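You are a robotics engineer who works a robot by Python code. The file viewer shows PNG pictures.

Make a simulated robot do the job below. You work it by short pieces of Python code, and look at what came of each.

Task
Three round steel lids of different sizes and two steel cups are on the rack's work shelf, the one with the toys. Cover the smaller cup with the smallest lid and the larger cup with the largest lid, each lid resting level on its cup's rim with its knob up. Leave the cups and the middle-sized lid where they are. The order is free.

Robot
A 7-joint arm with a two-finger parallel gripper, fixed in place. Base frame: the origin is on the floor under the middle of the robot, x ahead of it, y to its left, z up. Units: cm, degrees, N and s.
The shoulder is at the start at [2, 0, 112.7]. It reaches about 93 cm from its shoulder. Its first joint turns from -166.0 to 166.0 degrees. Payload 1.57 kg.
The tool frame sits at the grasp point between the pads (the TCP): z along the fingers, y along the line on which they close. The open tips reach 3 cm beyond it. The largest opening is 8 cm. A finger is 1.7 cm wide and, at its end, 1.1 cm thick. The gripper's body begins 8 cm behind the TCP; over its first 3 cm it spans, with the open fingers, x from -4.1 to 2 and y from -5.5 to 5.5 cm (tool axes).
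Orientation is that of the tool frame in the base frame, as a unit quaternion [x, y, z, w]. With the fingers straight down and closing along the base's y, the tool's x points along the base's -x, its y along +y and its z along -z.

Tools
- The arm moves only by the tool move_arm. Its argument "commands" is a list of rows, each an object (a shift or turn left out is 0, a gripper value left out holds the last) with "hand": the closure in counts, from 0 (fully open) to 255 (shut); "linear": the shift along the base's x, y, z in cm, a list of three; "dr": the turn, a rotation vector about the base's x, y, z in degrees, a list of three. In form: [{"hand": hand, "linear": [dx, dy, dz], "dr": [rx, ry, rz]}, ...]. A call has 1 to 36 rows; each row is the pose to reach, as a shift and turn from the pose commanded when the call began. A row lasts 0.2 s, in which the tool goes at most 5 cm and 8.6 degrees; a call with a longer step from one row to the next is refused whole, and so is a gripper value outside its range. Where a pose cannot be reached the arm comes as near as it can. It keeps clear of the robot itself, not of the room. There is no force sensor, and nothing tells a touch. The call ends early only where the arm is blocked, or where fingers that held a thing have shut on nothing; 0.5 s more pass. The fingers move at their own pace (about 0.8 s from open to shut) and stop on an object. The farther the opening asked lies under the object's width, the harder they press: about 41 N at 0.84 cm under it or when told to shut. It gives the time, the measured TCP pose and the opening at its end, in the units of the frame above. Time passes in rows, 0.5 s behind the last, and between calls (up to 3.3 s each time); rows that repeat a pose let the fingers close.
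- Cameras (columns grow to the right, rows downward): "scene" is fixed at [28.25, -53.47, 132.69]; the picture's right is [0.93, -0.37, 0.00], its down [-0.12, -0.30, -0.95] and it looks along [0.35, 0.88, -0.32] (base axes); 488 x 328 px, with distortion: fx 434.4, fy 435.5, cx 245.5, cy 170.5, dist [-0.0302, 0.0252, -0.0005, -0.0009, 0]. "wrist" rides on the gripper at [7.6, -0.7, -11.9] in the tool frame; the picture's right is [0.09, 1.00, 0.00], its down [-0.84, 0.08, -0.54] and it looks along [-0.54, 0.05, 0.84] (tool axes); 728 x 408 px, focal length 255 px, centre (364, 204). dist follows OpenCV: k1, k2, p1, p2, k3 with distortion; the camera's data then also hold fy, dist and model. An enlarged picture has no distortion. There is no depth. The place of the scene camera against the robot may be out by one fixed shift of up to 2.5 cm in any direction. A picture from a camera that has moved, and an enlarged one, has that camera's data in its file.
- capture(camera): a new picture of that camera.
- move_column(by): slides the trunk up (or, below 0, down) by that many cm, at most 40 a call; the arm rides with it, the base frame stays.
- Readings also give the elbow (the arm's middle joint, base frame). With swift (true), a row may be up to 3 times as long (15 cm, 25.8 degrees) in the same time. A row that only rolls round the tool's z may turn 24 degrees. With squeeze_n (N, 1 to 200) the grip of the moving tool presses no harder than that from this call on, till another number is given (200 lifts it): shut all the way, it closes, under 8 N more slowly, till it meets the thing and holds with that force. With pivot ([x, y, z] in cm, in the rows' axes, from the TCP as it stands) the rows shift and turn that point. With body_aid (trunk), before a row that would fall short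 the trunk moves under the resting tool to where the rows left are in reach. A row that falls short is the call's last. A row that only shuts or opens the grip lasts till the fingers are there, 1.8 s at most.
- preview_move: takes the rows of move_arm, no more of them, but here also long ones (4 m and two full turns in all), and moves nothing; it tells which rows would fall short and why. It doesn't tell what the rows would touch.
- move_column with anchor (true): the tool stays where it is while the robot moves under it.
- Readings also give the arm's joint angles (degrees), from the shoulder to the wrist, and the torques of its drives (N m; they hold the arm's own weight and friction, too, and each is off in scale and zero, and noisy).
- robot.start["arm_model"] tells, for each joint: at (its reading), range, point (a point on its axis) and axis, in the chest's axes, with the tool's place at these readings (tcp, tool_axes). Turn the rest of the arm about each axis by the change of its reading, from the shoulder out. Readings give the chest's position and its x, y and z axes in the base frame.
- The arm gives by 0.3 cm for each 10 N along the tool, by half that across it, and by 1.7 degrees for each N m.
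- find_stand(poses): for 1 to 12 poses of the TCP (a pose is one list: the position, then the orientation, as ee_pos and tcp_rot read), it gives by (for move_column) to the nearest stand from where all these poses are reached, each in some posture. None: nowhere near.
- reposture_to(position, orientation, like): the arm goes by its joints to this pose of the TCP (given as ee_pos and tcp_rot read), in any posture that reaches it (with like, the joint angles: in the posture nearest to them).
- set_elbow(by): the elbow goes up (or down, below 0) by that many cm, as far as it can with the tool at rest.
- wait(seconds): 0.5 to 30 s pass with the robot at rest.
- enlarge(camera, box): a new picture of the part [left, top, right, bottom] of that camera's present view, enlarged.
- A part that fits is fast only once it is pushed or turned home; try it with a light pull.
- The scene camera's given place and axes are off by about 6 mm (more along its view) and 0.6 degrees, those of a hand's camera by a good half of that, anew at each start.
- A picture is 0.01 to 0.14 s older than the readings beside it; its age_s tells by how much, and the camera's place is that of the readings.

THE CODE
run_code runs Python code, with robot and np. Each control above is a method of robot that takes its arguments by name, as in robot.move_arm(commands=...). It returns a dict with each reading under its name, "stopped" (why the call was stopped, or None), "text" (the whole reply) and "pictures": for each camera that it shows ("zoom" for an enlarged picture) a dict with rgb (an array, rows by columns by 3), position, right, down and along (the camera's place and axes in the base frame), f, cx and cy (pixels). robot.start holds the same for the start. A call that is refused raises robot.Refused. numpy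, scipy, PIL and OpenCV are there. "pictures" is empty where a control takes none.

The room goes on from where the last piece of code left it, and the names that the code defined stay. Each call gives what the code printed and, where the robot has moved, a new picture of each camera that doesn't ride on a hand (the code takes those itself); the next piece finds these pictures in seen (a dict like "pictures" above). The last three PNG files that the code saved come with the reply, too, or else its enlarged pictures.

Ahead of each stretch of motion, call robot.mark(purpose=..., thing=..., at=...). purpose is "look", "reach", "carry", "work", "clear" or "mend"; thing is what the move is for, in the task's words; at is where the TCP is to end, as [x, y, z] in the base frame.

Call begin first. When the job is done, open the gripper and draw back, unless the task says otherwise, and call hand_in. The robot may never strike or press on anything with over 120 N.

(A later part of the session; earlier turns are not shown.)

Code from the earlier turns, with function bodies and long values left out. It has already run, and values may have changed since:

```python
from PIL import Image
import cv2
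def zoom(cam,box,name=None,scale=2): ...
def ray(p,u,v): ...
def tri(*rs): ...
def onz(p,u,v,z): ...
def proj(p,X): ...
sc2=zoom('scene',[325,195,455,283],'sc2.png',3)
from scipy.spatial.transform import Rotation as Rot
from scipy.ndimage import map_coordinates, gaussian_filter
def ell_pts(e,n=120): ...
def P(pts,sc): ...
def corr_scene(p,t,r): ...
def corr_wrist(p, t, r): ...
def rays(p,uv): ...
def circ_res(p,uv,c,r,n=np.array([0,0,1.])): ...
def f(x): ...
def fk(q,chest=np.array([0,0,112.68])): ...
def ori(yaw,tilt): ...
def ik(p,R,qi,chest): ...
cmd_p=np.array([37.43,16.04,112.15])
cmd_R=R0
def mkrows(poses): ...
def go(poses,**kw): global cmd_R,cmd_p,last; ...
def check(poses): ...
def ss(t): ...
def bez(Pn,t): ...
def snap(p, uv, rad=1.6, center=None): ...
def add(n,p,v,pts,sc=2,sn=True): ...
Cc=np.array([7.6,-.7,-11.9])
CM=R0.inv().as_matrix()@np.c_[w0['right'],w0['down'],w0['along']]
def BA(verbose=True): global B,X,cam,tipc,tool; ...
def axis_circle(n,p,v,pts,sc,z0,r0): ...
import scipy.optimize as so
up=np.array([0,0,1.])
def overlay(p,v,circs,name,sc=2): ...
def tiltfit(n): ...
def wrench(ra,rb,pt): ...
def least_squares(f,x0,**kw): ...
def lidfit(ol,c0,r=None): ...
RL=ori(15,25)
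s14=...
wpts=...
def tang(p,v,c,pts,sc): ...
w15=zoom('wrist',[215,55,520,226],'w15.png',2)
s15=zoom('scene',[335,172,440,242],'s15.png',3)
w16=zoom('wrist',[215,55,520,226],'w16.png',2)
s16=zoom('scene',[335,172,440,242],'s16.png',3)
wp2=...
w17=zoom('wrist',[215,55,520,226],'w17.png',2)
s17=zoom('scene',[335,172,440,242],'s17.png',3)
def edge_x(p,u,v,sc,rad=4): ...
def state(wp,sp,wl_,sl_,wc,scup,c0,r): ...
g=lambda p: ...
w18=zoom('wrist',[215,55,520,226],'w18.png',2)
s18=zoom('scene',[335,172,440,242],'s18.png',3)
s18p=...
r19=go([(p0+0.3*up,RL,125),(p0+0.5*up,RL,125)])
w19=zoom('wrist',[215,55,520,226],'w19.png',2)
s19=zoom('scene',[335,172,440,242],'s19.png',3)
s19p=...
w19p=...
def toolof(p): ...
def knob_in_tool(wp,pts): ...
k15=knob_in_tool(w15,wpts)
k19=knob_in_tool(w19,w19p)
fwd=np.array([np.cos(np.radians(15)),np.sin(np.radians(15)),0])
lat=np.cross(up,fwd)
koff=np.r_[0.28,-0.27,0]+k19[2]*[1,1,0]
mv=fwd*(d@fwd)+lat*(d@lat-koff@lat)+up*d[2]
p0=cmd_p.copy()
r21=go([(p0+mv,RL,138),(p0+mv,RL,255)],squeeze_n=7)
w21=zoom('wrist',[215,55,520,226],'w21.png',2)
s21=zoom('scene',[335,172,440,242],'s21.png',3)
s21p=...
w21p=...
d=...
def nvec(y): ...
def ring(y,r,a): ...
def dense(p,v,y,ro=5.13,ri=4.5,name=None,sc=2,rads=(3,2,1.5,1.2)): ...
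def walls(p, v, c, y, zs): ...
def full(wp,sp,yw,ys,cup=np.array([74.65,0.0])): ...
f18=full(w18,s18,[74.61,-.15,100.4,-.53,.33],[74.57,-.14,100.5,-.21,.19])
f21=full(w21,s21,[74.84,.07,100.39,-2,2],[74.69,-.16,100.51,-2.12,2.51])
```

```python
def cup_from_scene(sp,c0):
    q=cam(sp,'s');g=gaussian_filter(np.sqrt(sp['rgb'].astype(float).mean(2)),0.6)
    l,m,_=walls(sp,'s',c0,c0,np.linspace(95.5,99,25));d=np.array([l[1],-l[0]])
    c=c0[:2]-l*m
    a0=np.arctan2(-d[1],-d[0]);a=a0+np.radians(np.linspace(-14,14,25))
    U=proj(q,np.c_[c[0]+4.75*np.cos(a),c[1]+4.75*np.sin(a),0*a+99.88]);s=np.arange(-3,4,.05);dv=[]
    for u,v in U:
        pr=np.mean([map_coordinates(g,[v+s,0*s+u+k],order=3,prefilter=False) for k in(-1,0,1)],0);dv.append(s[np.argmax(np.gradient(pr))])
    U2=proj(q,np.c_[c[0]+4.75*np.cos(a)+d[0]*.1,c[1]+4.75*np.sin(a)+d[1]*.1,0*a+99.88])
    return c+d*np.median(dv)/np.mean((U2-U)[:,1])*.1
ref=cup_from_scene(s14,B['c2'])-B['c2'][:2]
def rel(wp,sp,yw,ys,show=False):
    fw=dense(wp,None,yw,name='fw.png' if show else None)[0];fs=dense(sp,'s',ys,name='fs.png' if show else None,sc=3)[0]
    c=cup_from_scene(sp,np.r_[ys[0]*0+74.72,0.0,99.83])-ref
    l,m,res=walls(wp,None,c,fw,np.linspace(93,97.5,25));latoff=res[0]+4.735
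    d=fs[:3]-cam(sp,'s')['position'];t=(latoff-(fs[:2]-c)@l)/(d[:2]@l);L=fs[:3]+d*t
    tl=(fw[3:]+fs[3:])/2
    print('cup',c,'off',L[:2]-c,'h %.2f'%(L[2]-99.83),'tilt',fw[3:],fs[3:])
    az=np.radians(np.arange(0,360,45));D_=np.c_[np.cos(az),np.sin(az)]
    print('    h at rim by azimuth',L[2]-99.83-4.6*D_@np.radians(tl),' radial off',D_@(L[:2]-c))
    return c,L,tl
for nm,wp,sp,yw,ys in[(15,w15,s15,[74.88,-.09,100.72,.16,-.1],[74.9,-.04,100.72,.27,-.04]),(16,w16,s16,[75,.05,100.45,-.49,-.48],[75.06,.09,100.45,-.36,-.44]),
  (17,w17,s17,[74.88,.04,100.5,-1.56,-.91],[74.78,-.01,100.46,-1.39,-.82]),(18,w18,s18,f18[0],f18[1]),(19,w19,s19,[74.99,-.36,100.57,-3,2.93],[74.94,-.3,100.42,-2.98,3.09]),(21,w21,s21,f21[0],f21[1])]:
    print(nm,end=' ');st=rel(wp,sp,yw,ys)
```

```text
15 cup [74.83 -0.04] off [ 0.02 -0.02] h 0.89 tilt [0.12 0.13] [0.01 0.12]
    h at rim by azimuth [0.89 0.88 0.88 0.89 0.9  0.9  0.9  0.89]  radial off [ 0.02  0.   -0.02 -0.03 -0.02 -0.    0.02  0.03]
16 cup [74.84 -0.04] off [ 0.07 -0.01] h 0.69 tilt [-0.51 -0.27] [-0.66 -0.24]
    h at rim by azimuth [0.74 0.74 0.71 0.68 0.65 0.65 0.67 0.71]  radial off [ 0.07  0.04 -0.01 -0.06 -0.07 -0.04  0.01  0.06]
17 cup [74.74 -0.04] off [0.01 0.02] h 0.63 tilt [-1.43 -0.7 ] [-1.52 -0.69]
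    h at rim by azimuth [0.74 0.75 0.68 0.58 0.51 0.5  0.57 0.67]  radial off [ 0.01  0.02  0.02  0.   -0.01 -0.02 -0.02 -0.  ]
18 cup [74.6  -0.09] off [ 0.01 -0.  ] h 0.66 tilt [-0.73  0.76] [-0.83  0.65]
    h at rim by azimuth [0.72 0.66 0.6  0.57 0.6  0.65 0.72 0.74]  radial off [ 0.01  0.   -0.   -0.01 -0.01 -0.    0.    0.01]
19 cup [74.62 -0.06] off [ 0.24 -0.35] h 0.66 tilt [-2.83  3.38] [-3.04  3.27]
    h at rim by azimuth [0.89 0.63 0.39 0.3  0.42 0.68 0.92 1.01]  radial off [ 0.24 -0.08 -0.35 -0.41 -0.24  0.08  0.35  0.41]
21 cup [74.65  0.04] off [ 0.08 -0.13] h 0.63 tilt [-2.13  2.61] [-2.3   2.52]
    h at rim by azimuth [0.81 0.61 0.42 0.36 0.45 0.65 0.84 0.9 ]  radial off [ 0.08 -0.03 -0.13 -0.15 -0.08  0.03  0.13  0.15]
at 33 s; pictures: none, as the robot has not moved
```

```python
c,L,tl=st
def replan(L,tl,target,yaw=0):
    n=np.r_[np.radians(tl),1];n/=np.linalg.norm(n)
    Rf=Rot.from_euler('z',yaw,degrees=True)*Rot.from_rotvec(np.cross(n,up))
    arm=cmd_R.apply([0,0,2.03])-n*1.0     # TCP -> lid centre
    p0,Rs=cmd_p.copy(),cmd_R
    def at(a,dz=None):
        Ra=Rot.from_rotvec(Rf.as_rotvec()*a);d=(target-L)*a
        if dz is not None:d[2]=(target-L)[2]*dz
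        return p0+arm+d-Ra.apply(arm),Ra*Rs,None
    return at
at=replan(L,tl,np.r_[c,L[2]+0.5],yaw=-10)
poses=[at(0.0,0.7),at(0.25,1),at(0.6,1),at(0.9,1),at(1,1)]
check(poses)
robot.mark(purpose='mend',thing='largest lid',at=[float(v) for v in poses[-1][0]-0.5*up])
r22=go(poses)
w22=zoom('wrist',[215,55,520,226]);s22=zoom('scene',[335,172,440,242])
t21,R21=toolof(w21);t22,R22=toolof(w22)
yw=np.r_[t22+R22@R21.T@(f21[0][:3]-t21),0,0]
yw=dense(w22,None,yw,rads=(6,5,4,3))[0];ys=dense(s22,'s',yw,rads=(4,3,3))[0]
st22=rel(w22,s22,yw,ys,True)
```

```text
[ 74.04  -0.18 103.77] step 0.3 0.0 tip [ 75.27   0.15 101.05] cam [ 61.65  -4.22 112.04] beam 9.9
[ 74.04  -0.14 103.93] step 0.2 2.6 tip [ 75.25   0.17 101.2 ] cam [ 61.55  -3.74 112.26] beam 9.7
[ 74.03  -0.09 103.93] step 0.0 3.7 tip [ 75.23   0.19 101.2 ] cam [ 61.45  -3.07 112.37] beam 9.6
[ 74.03  -0.05 103.94] step 0.0 3.2 tip [ 75.22   0.2  101.19] cam [ 61.39  -2.49 112.46] beam 9.5
[ 74.03  -0.04 103.94] step 0.0 1.1 tip [ 75.21   0.21 101.19] cam [ 61.38  -2.3  112.5 ] beam 9.5
time: 33.8
ee_pos: [74.09, 0.05, 103.87]
tcp_rot: [-0.037, 0.978, 0.034, 0.2]
opening: 2.59
joint angles: [0.9, 48.5, -2.1, 42.9, 7.7, 65.8, -8.1]
joint torques: [-0.27, -18.16, -0.37, -7.55, -0.04, -0.53, 0.09]
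elbow: [31.37, -0.56, 121.99]
joints allow a turn about the tool's z of: [190.0, -180.0]
trunk travel left (down, up): [-18.7, 29.3]
chest position: [0.07, -0.04, 100.71]
chest axes: [[1.0, 0.0, -0.0002], [0.0, 1.0, 0.0], [0.0002, 0.0, 1.0]]
stopped None cmd [ 74.03  -0.04 103.94] rot err [-0.1   0.28 -0.  ]
cup [74.66  0.04] off [0.05 0.02] h 1.26 tilt [0.17 0.11] [-0.03  0.09]
    h at rim by azimuth [1.25 1.25 1.25 1.26 1.27 1.27 1.27 1.26]  radial off [ 0.05  0.05  0.02 -0.02 -0.05 -0.05 -0.02  0.02]
at 34 s; pictures: scene, fw.png, fs.png
```

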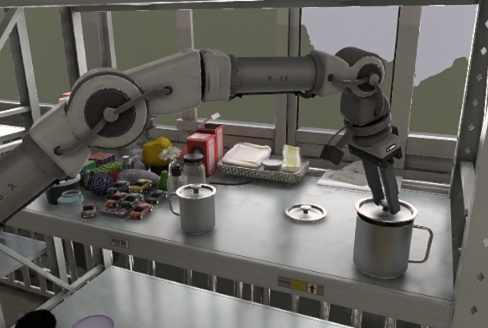

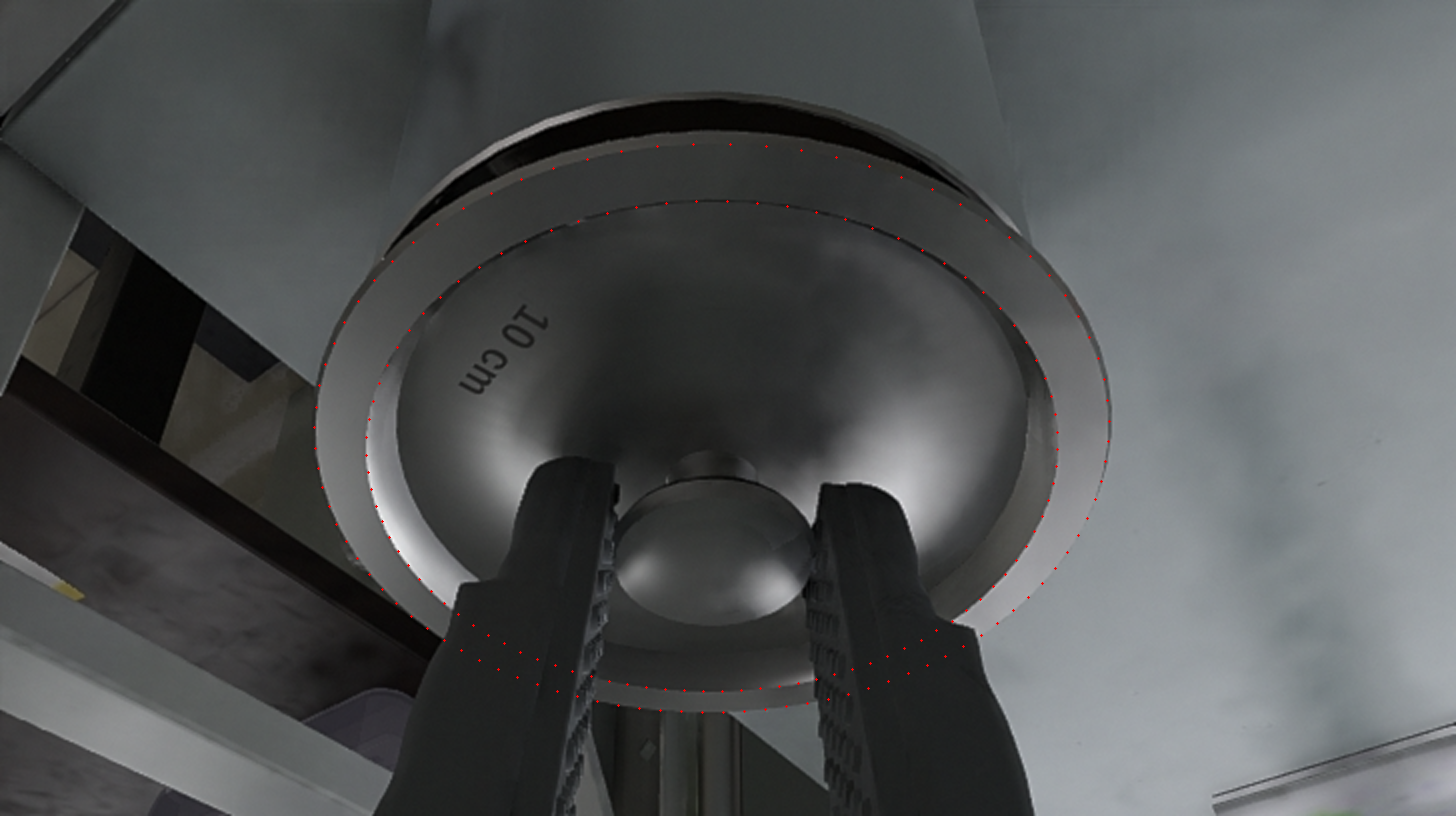

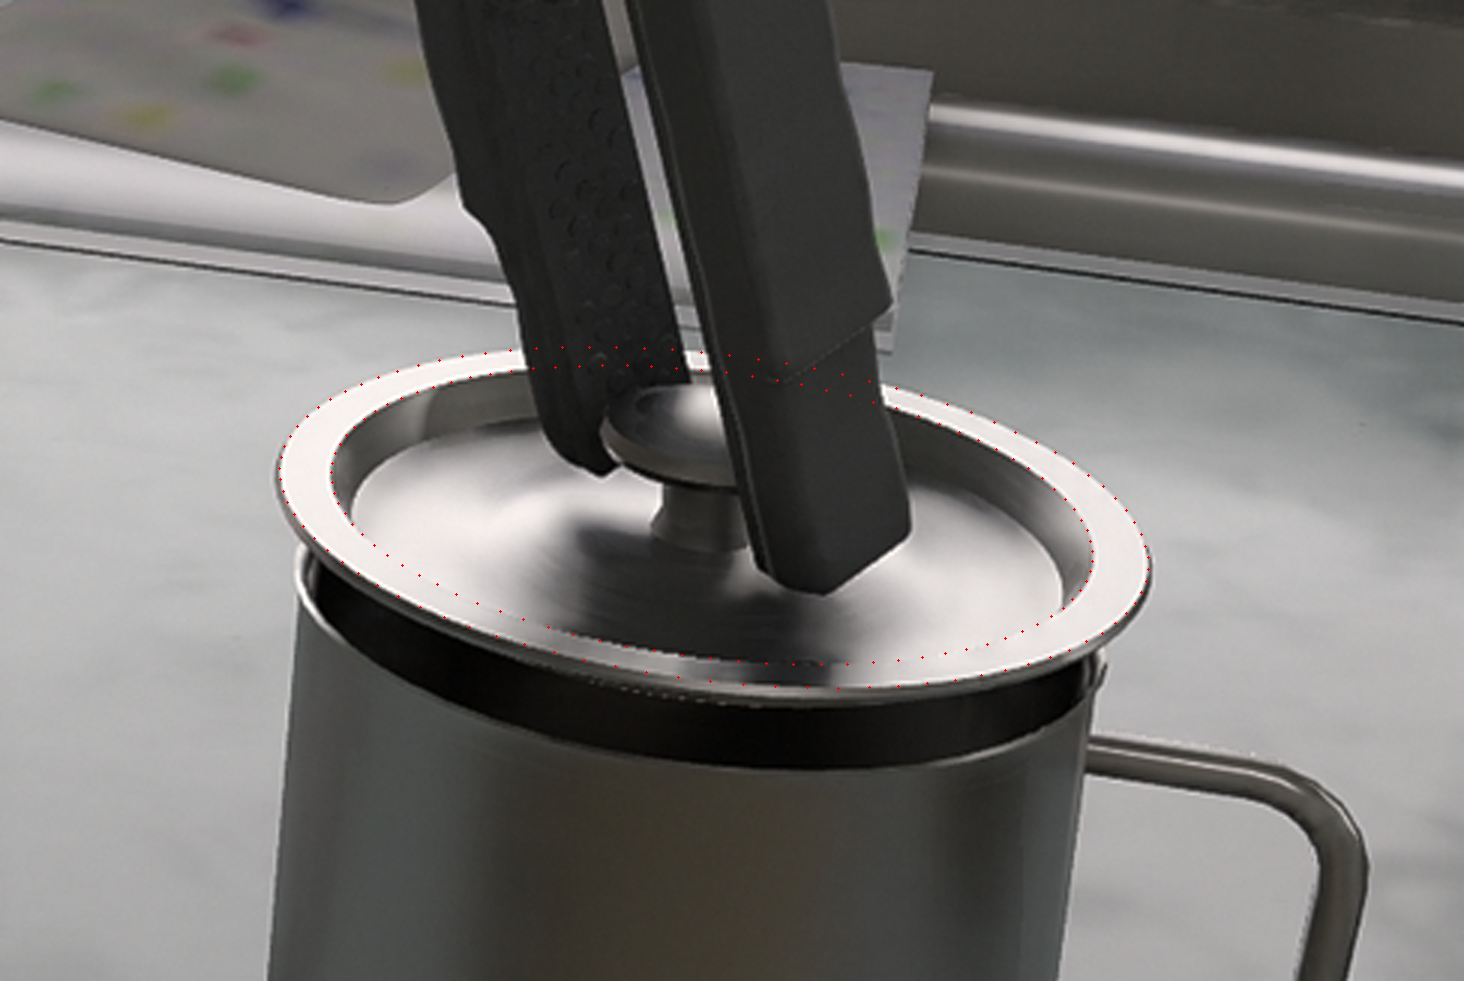

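```python
def look(prev_w,prev_y):
    wp=zoom('wrist',[215,55,520,226]);sp=zoom('scene',[335,172,440,242])
    ta,Ra=toolof(prev_w);tb,Rb=toolof(wp)
    yw=np.r_[tb+Rb@Ra.T@(prev_y[:3]-ta),prev_y[3:5]]
    yw=dense(wp,None,yw,rads=(6,5,4,3))[0];ys=dense(sp,'s',yw,rads=(4,3,3))[0]
    return wp,sp,yw,rel(wp,sp,yw,ys,True)
y22=yw
p0=cmd_p.copy();tgt=p0+[-0.06,-0.02,-0.72];N=4
robot.mark(purpose='mend',thing='largest lid',at=[float(v) for v in tgt])
r23=go([(bez([p0,[tgt[0],tgt[1],p0[2]-.4],tgt],ss(i/N)),cmd_R,None) for i in range(1,N+1)])
print(wrench(r22,r23,B['c2'][:3]))
w23,s23,y23,st23=look(w22,y22)
```

```text
time: 34.8
ee_pos: [74.02, -0.06, 103.37]
tcp_rot: [-0.037, 0.978, 0.034, 0.201]
opening: 2.59
joint angles: [0.9, 48.3, -2.0, 44.4, 7.7, 64.5, -8.3]
joint torques: [0.06, -17.89, 0.04, -6.54, 0.02, -0.57, 0.05]
elbow: [30.85, -0.78, 122.3]
joints allow a turn about the tool's z of: [190.0, -180.0]
trunk travel left (down, up): [-18.7, 29.3]
chest position: [0.06, -0.04, 100.71]
chest axes: [[1.0, 0.0, 0.0001], [0.0, 1.0, 0.0], [-0.0001, 0.0, 1.0]]
stopped None cmd [ 73.97  -0.06 103.22] rot err [-0.1   0.16 -0.01]
(array([1.26, 0.03, 0.64]), array([ 0.31, -0.21,  0.43,  0.45,  0.1 , -0.4 , -0.04]))
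cup [74.65  0.03] off [ 0.08 -0.  ] h 0.68 tilt [-0.03  0.06] [-0.15  0.12]
    h at rim by azimuth [0.69 0.68 0.68 0.67 0.68 0.68 0.69 0.69]  radial off [ 0.08  0.06 -0.   -0.06 -0.08 -0.06  0.    0.06]
at 35 s; pictures: scene, fw.png, fs.png
```

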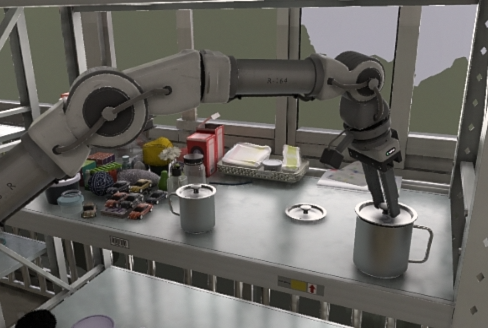

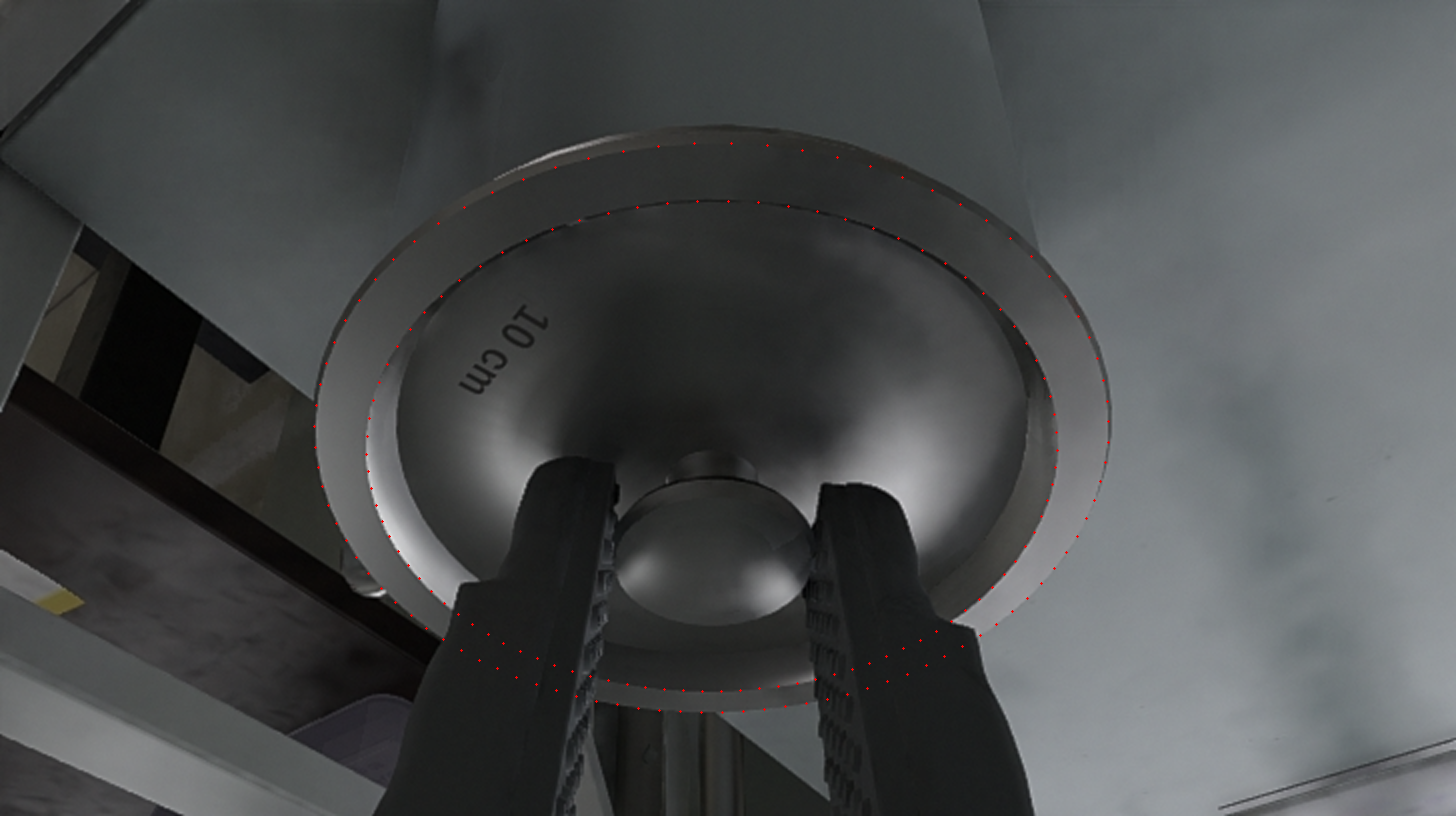

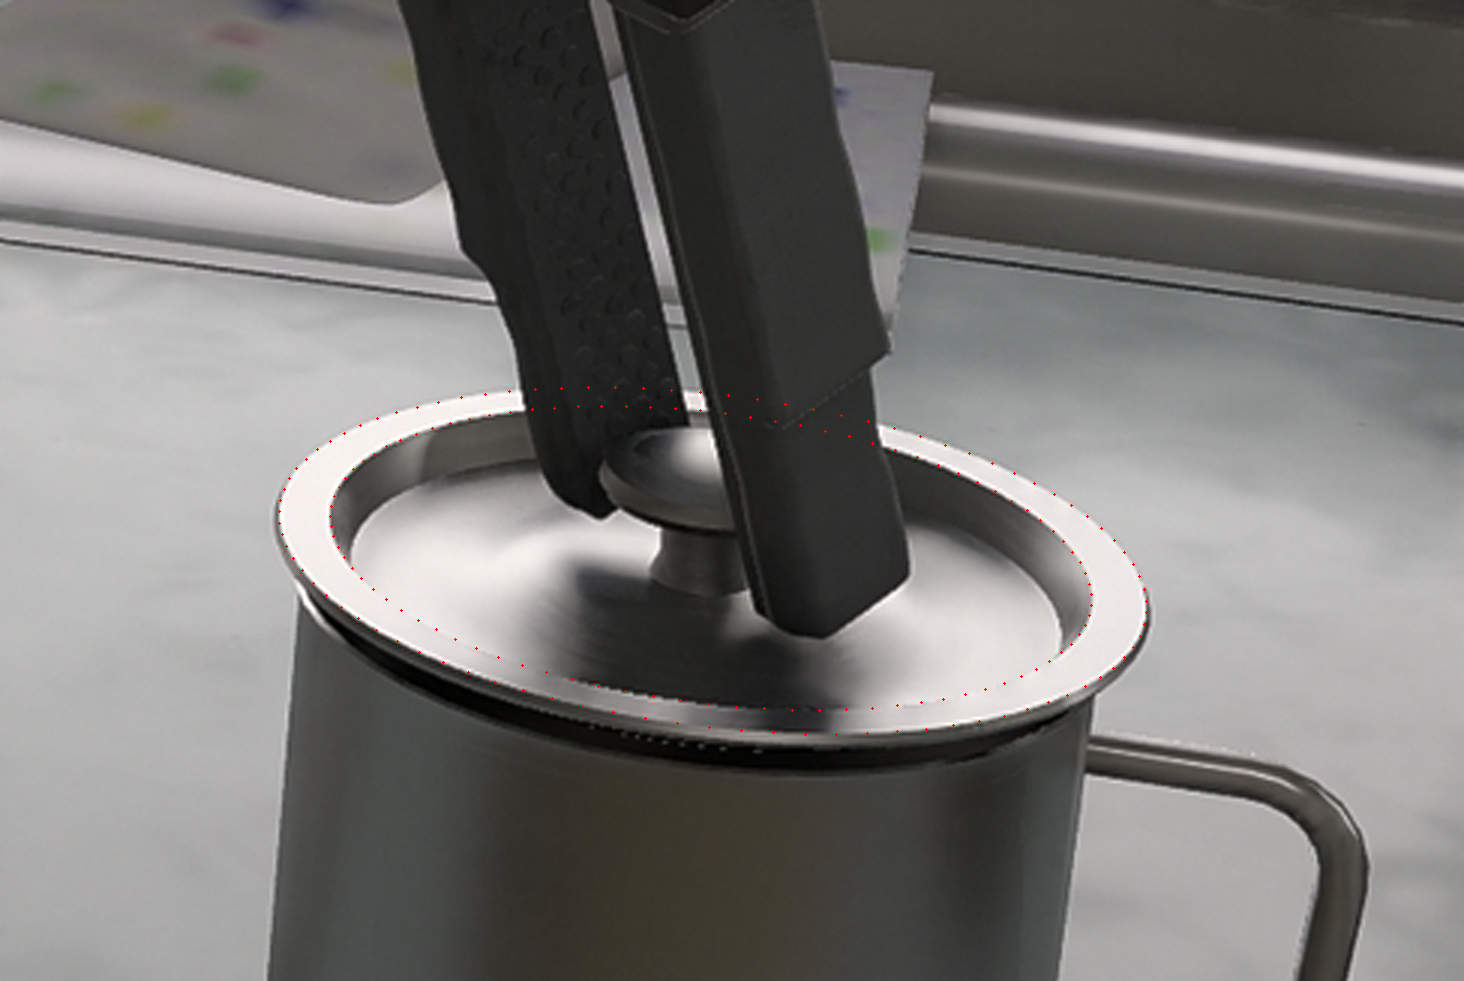

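```python
robot.mark(purpose='clear',thing='largest lid',at=[float(v) for v in cmd_p])
r24=go([(cmd_p,cmd_R,158),(cmd_p,cmd_R,135)])
w24,s24,y24,st24=look(w23,y23)
```

```text
time: 36.0
ee_pos: [73.99, -0.03, 103.34]
tcp_rot: [-0.038, 0.978, 0.033, 0.204]
opening: 3.77
joint angles: [0.9, 48.1, -2.0, 44.8, 7.7, 64.2, -8.3]
joint torques: [0.01, -17.83, 0.0, -7.15, 0.04, -0.53, 0.06]
elbow: [31.13, -0.61, 122.02]
joints allow a turn about the tool's z of: [190.0, -180.0]
trunk travel left (down, up): [-18.7, 29.3]
chest position: [0.06, -0.04, 100.71]
chest axes: [[1.0, 0.0, 0.0], [0.0, 1.0, 0.0], [0.0, 0.0, 1.0]]
stopped None cmd [ 73.97  -0.06 103.22] rot err [-0.22 -0.18  0.07]
cup [74.66  0.03] off [ 0.11 -0.05] h 0.61 tilt [-2.71  0.96] [-2.96  1.09]
    h at rim by azimuth [0.84 0.71 0.53 0.39 0.38 0.51 0.69 0.83]  radial off [ 0.11  0.04 -0.05 -0.11 -0.11 -0.04  0.05  0.11]
at 36 s; pictures: scene, fw.png, fs.png
```

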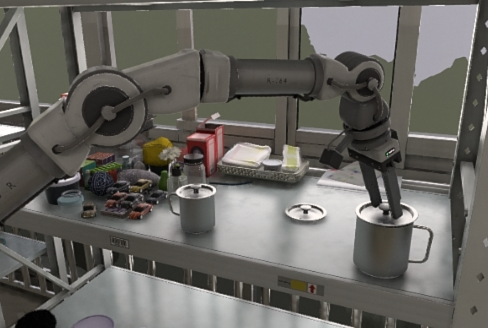

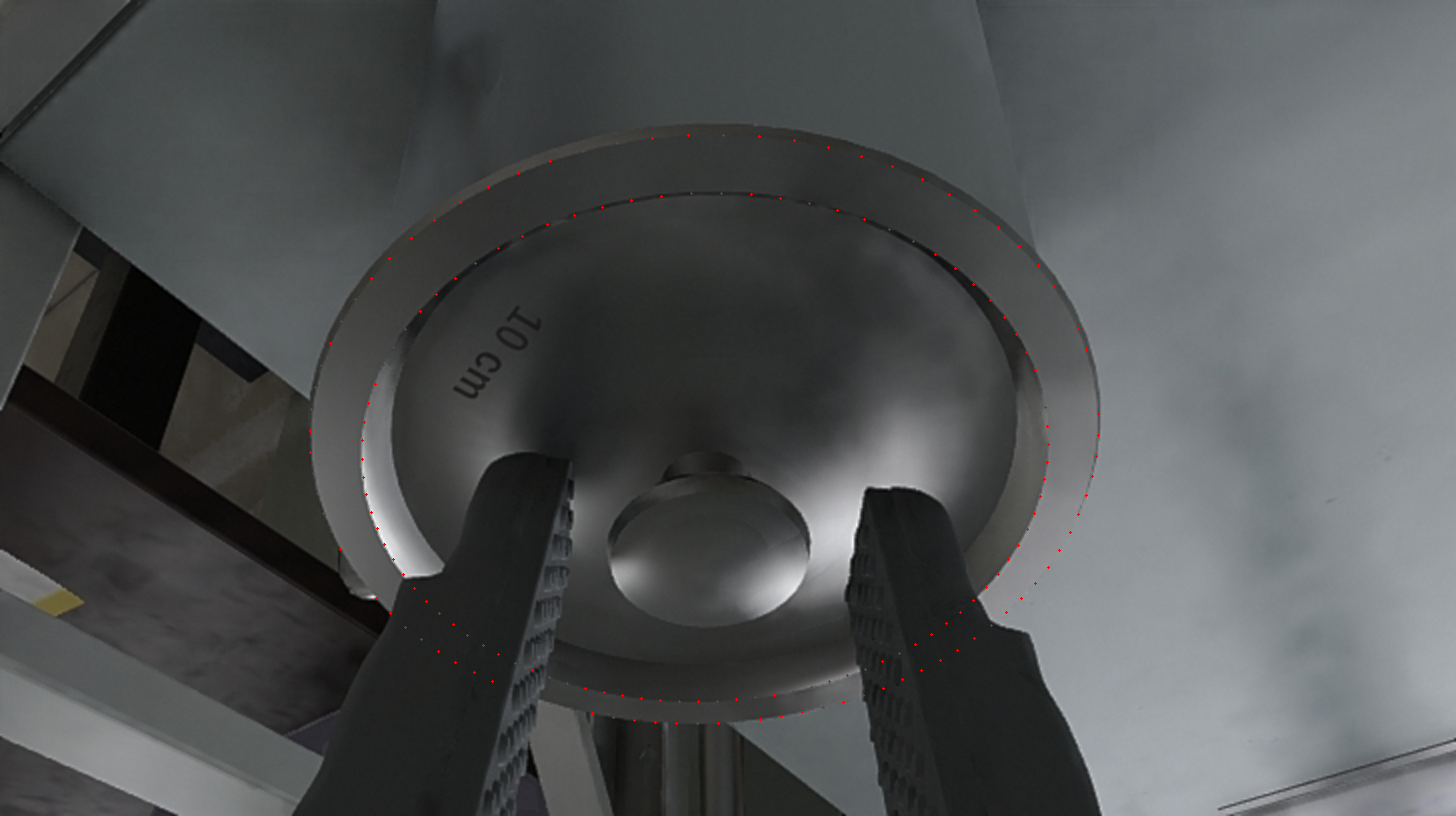

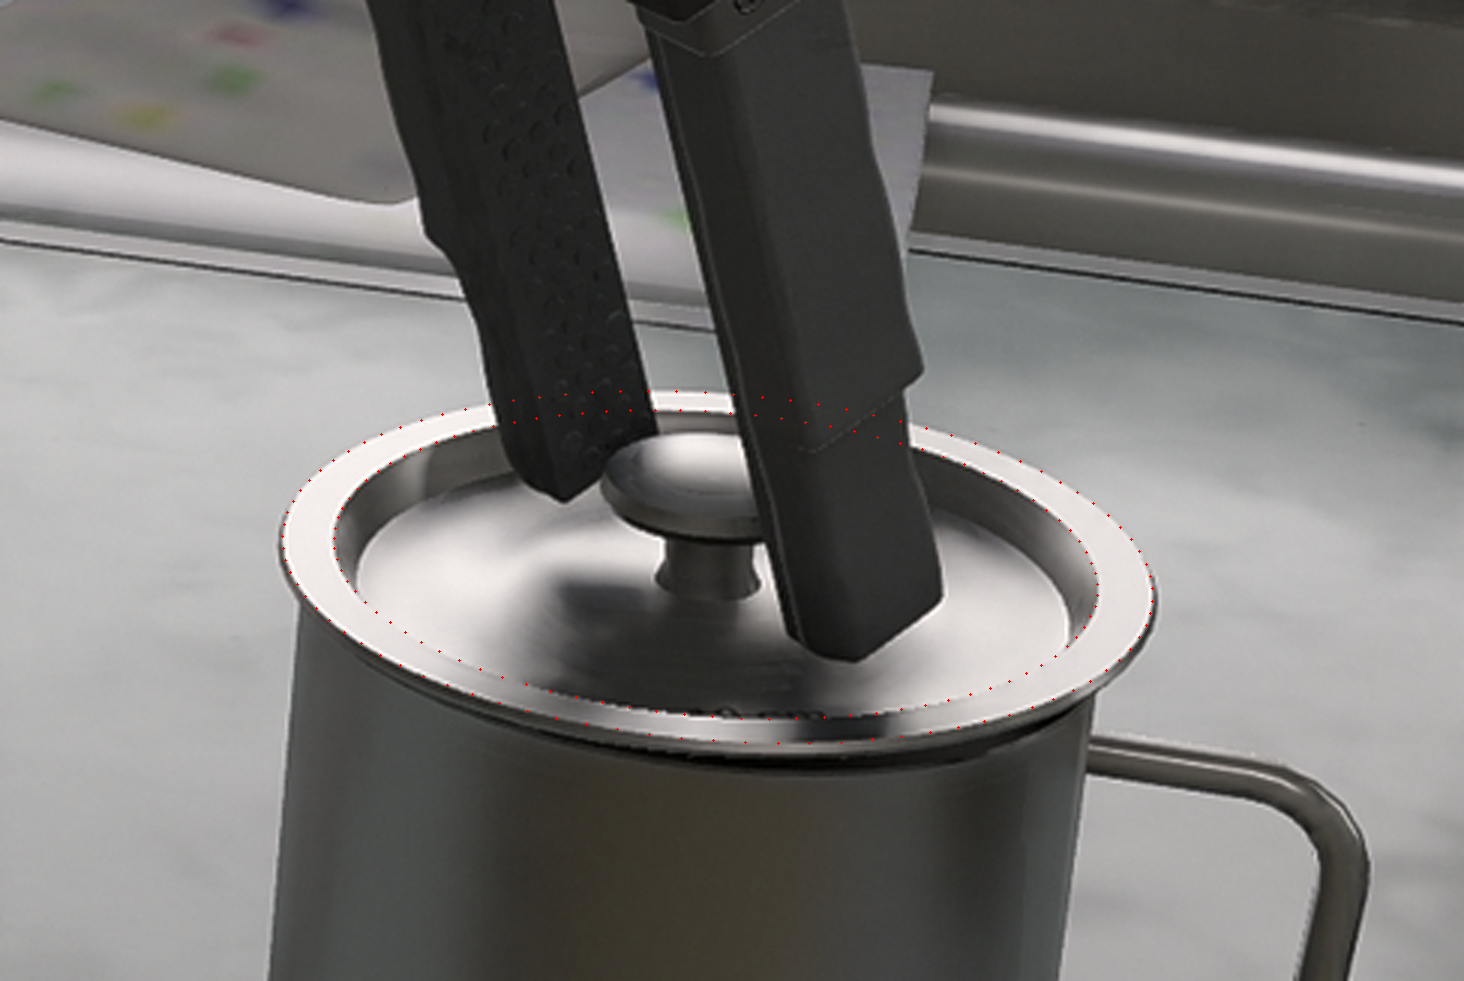

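```python
robot.mark(purpose='mend',thing='largest lid',at=[float(v) for v in cmd_p+[-0.55,0.2,-0.3]])
r25=go([(cmd_p,cmd_R,255)],squeeze_n=7)
w25,s25,y25,st25=look(w24,y24)
```

```text
time: 37.4
ee_pos: [73.99, -0.03, 103.34]
tcp_rot: [-0.039, 0.978, 0.034, 0.202]
opening: 2.57
joint angles: [0.9, 48.1, -2.0, 44.8, 7.7, 64.2, -8.3]
joint torques: [0.07, -18.0, 0.01, -7.13, 0.04, -0.53, 0.06]
elbow: [31.13, -0.61, 122.02]
joints allow a turn about the tool's z of: [190.0, -180.0]
trunk travel left (down, up): [-18.7, 29.3]
chest position: [0.06, -0.04, 100.71]
chest axes: [[1.0, 0.0, 0.0], [0.0, 1.0, 0.0], [0.0, 0.0, 1.0]]
stopped None cmd [ 73.97  -0.06 103.22] rot err [-0.14  0.04  0.21]
cup [74.67  0.06] off [ 0.11 -0.02] h 0.61 tilt [-2.79  0.99] [-2.95  1.08]
    h at rim by azimuth [0.84 0.71 0.52 0.39 0.38 0.5  0.69 0.83]  radial off [ 0.11  0.06 -0.02 -0.09 -0.11 -0.06  0.02  0.09]
at 37 s; pictures: scene, fw.png, fs.png
```

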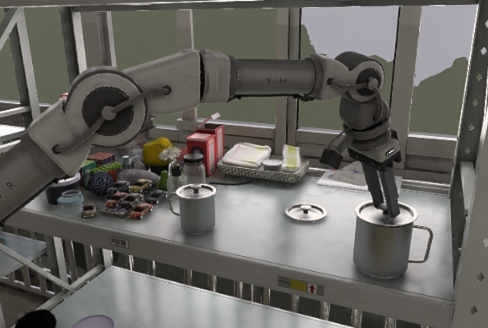

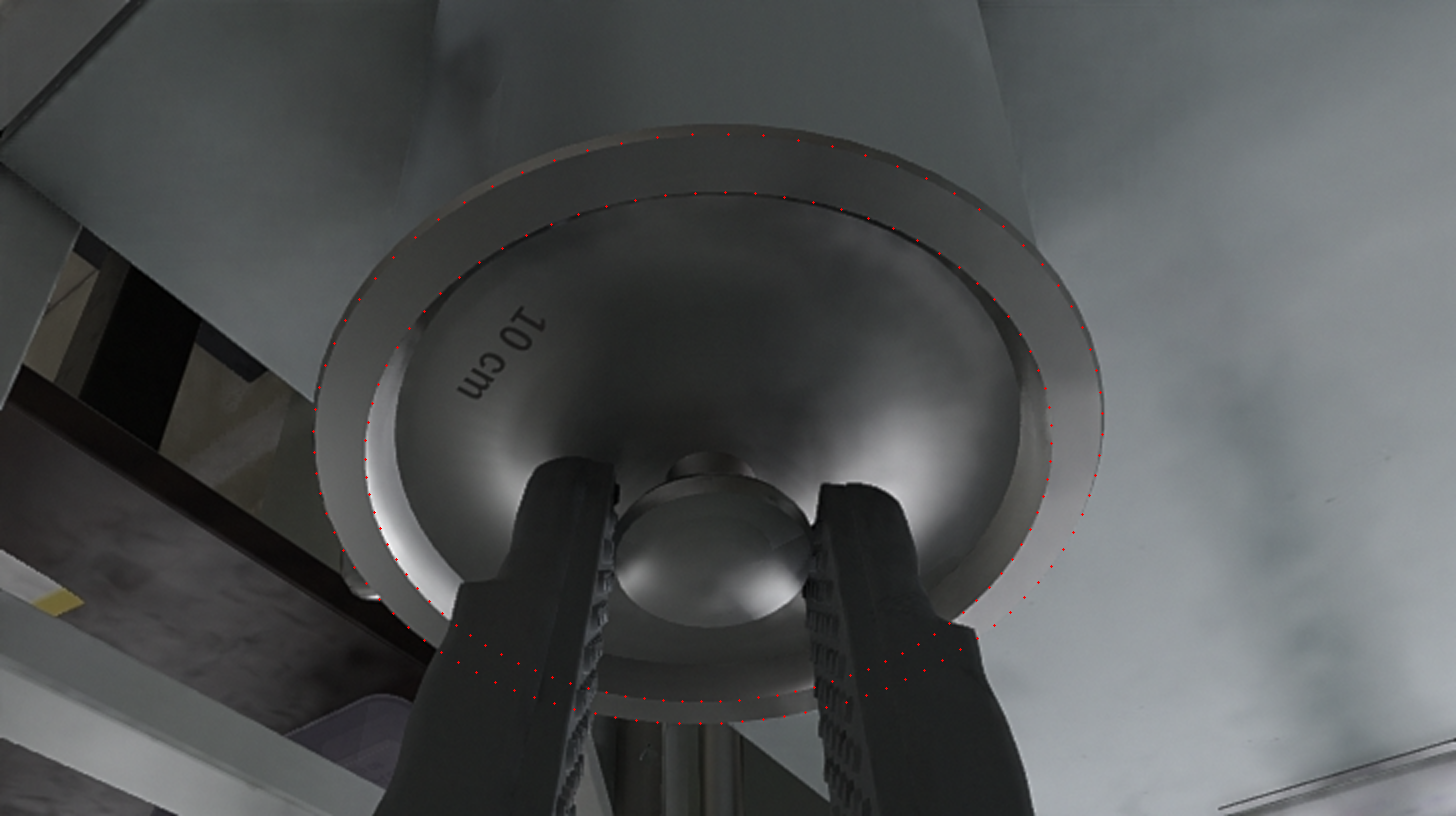

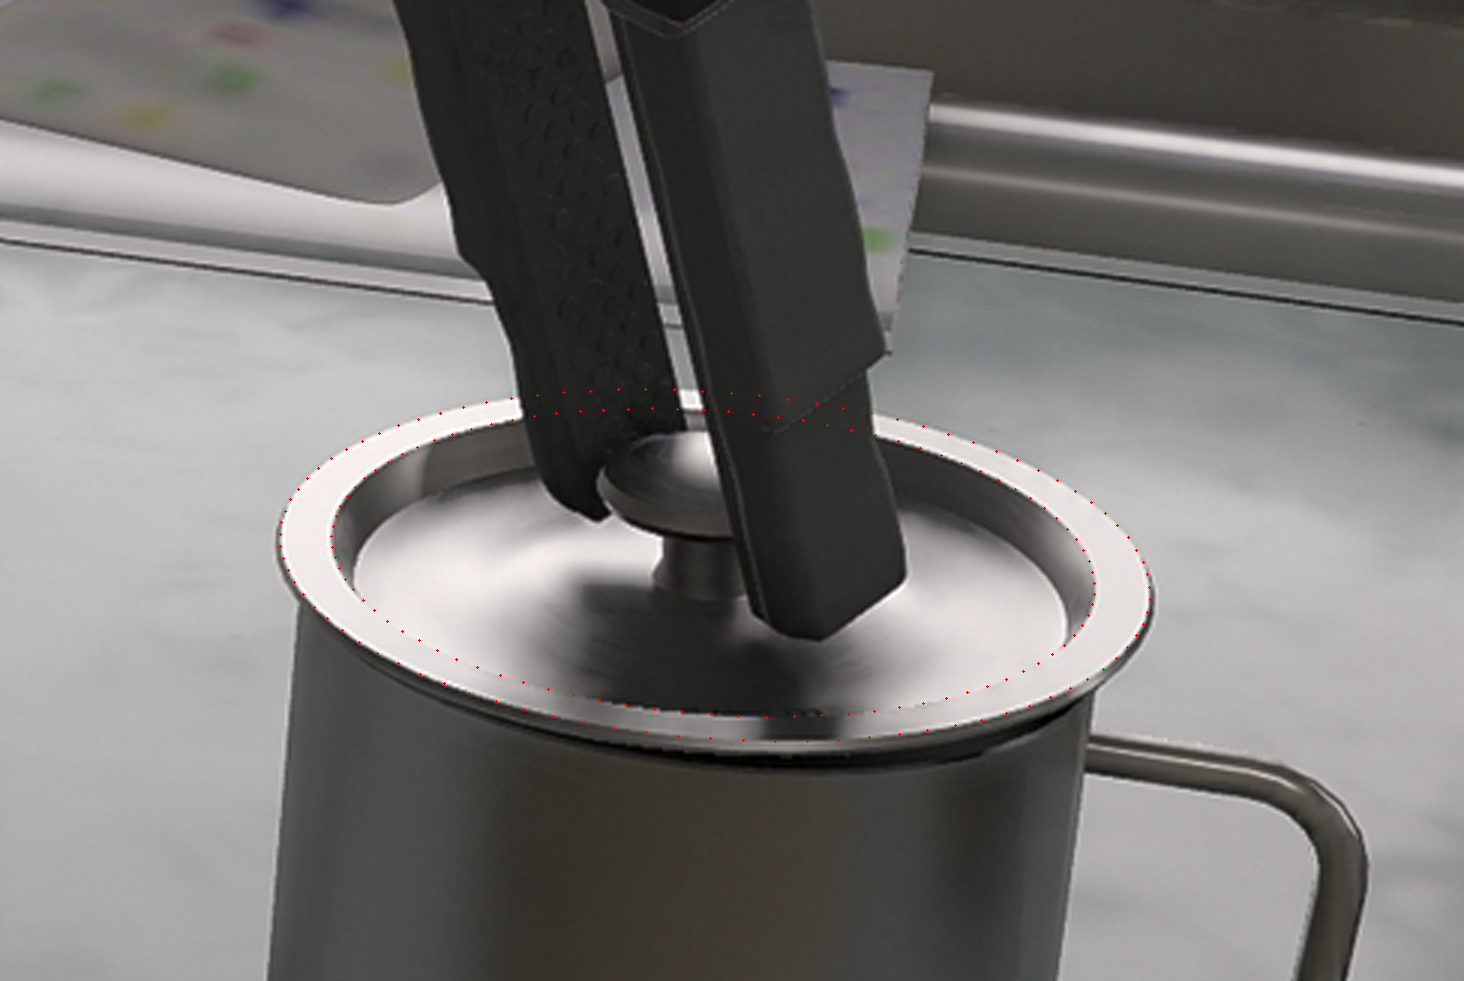

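```python
c,L,tl=st25
u=np.r_[tl/np.linalg.norm(tl),0]
n=np.r_[np.radians(tl),1];n/=np.linalg.norm(n);rv=np.cross(n,up)
arm=cmd_R.apply([0,0,2.03])-n*1.0;p0,Rs=cmd_p.copy(),cmd_R
def pose(s,dz,a):
    Ra=Rot.from_rotvec(rv*a);return p0+arm+u*s+up*dz-Ra.apply(arm),Ra*Rs,None
poses=[pose(0.03,.1,0),pose(.18,.1,0),pose(.32,.08,0),pose(.40,0,0),pose(.46,-.11,.4),pose(.52,-.24,.8),pose(.56,-.36,1)]
robot.mark(purpose='mend',thing='largest lid',at=[float(v) for v in poses[-1][0]])
r26=go(poses)
print(wrench(r25,r26,B['c2'][:3]))
w26,s26,y26,st26=look(w25,np.r_[y25[:3],-.7,.2])
```

```text
time: 39.4
ee_pos: [73.62, 0.17, 103.32]
tcp_rot: [-0.037, 0.982, 0.043, 0.179]
opening: 2.58
joint angles: [1.1, 49.8, -1.8, 41.2, 8.1, 68.8, -7.9]
joint torques: [-0.15, -13.96, 0.2, -5.01, 0.06, 0.17, 0.11]
elbow: [31.75, -0.6, 121.4]
joints allow a turn about the tool's z of: [190.0, -170.0]
trunk travel left (down, up): [-18.7, 29.3]
chest position: [0.03, -0.04, 100.71]
chest axes: [[1.0, 0.0, 0.0004], [0.0, 1.0, 0.0], [-0.0004, 0.0, 1.0]]
stopped None cmd [ 73.59   0.08 102.9 ] rot err [-0.22 -0.11  0.28]
(array([ 0.08, -0.39,  5.4 ]), array([ 0.06,  0.11,  0.06, -0.22,  0.05,  0.19,  0.04]))
cup [74.66 -0.03] off [-0.27  0.54] h 0.47 tilt [-2.25  0.92] [-2.54  0.98]
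    h at rim by azimuth [0.67 0.56 0.4  0.28 0.28 0.39 0.55 0.66]  radial off [-0.27  0.19  0.54  0.57  0.27 -0.19 -0.54 -0.57]
at 39 s; pictures: scene, fw.png, fs.png
```

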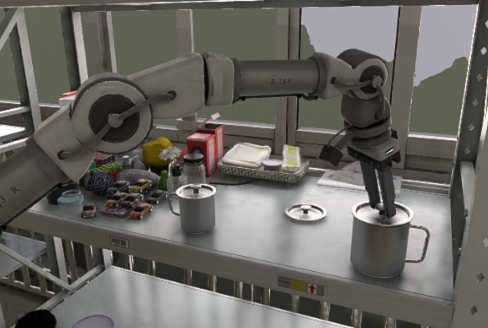

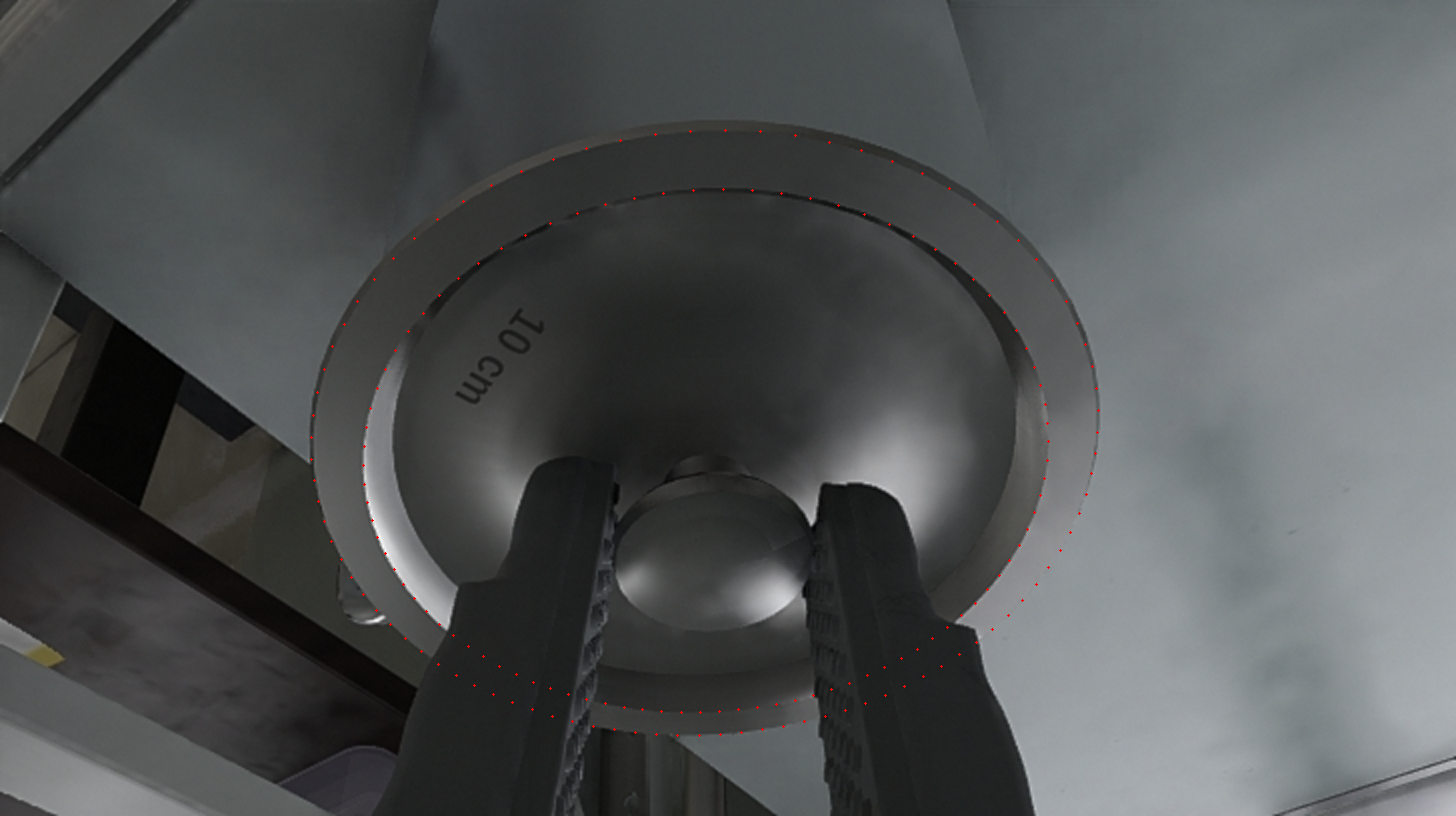

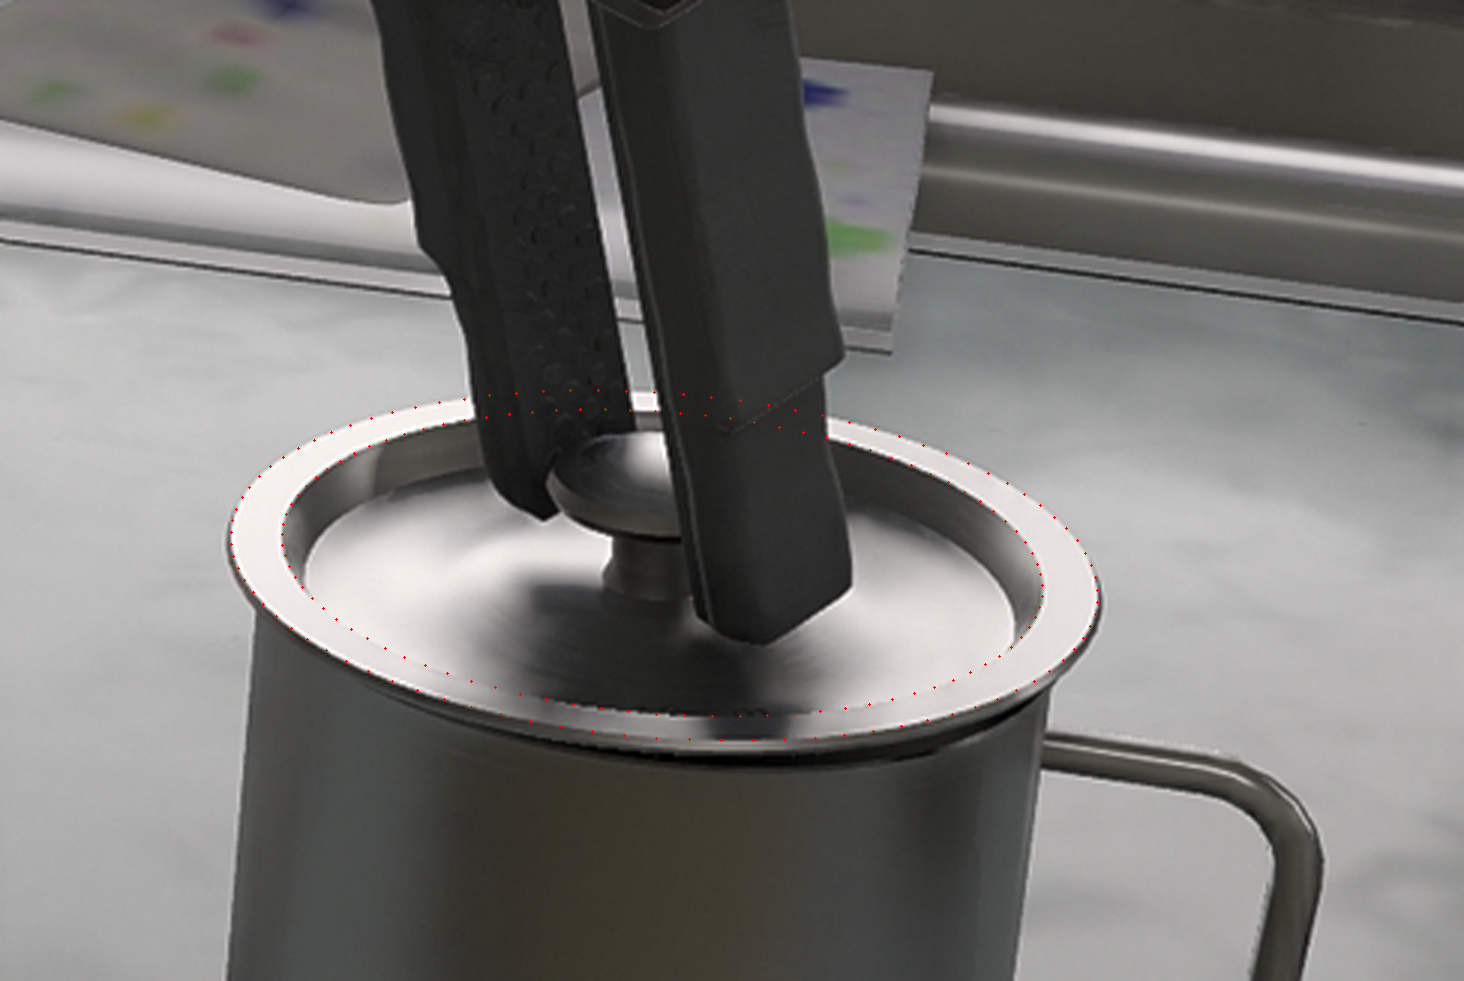

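```python
def rel(wp,sp,yw,ys,show=False):
    fw=dense(wp,None,yw,name='fw.png' if show else None)[0];fs=dense(sp,'s',ys,name='fs.png' if show else None,sc=3)[0]
    c=cup_from_scene(sp,np.r_[fw[:2],99.83]);c=cup_from_scene(sp,np.r_[c,99.83])-ref
    l,m,res=walls(wp,None,c,fw,np.linspace(93,97.5,25));latoff=res[0]+4.735
    d=fs[:3]-cam(sp,'s')['position'];t=(latoff-(fs[:2]-c)@l)/(d[:2]@l);L=fs[:3]+d*t
    tl=(fw[3:]+fs[3:])/2
    print('cup',c,'off',L[:2]-c,'h %.2f'%(L[2]-99.83),'tilt',fw[3:],fs[3:],'walls',res)
    az=np.radians(np.arange(0,360,45));D_=np.c_[np.cos(az),np.sin(az)]
    print('    h at rim by azimuth',L[2]-99.83-4.6*D_@np.radians(tl),' radial off',D_@(L[:2]-c))
    return c,L,tl
st26=rel(w26,s26,y26,dense(s26,'s',y26,rads=(4,3,3))[0])
a=zoom('scene',[325,195,455,283],'a.png',3)
b=zoom('scene',[350,200,418,246],None)
im=(255*(b['rgb']/255.)**0.5).astype(np.uint8);Image.fromarray(im).resize((1464,981),Image.LANCZOS).save('b.png')
im=(255*(sc2['rgb']/255.)**0.5).astype(np.uint8)[20:140,105:355];Image.fromarray(im).resize((1500,720),Image.LANCZOS).save('c.png')
```

```text
cup [74.21  0.31] off [0.01 0.01] h 0.59 tilt [-2.25  0.92] [-2.54  0.98] walls [-4.73  4.73]
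    h at rim by azimuth [0.78 0.67 0.51 0.4  0.39 0.5  0.66 0.78]  radial off [ 0.01  0.01  0.01 -0.   -0.01 -0.01 -0.01  0.  ]
at 39 s; pictures: a.png, b.png, c.png
```

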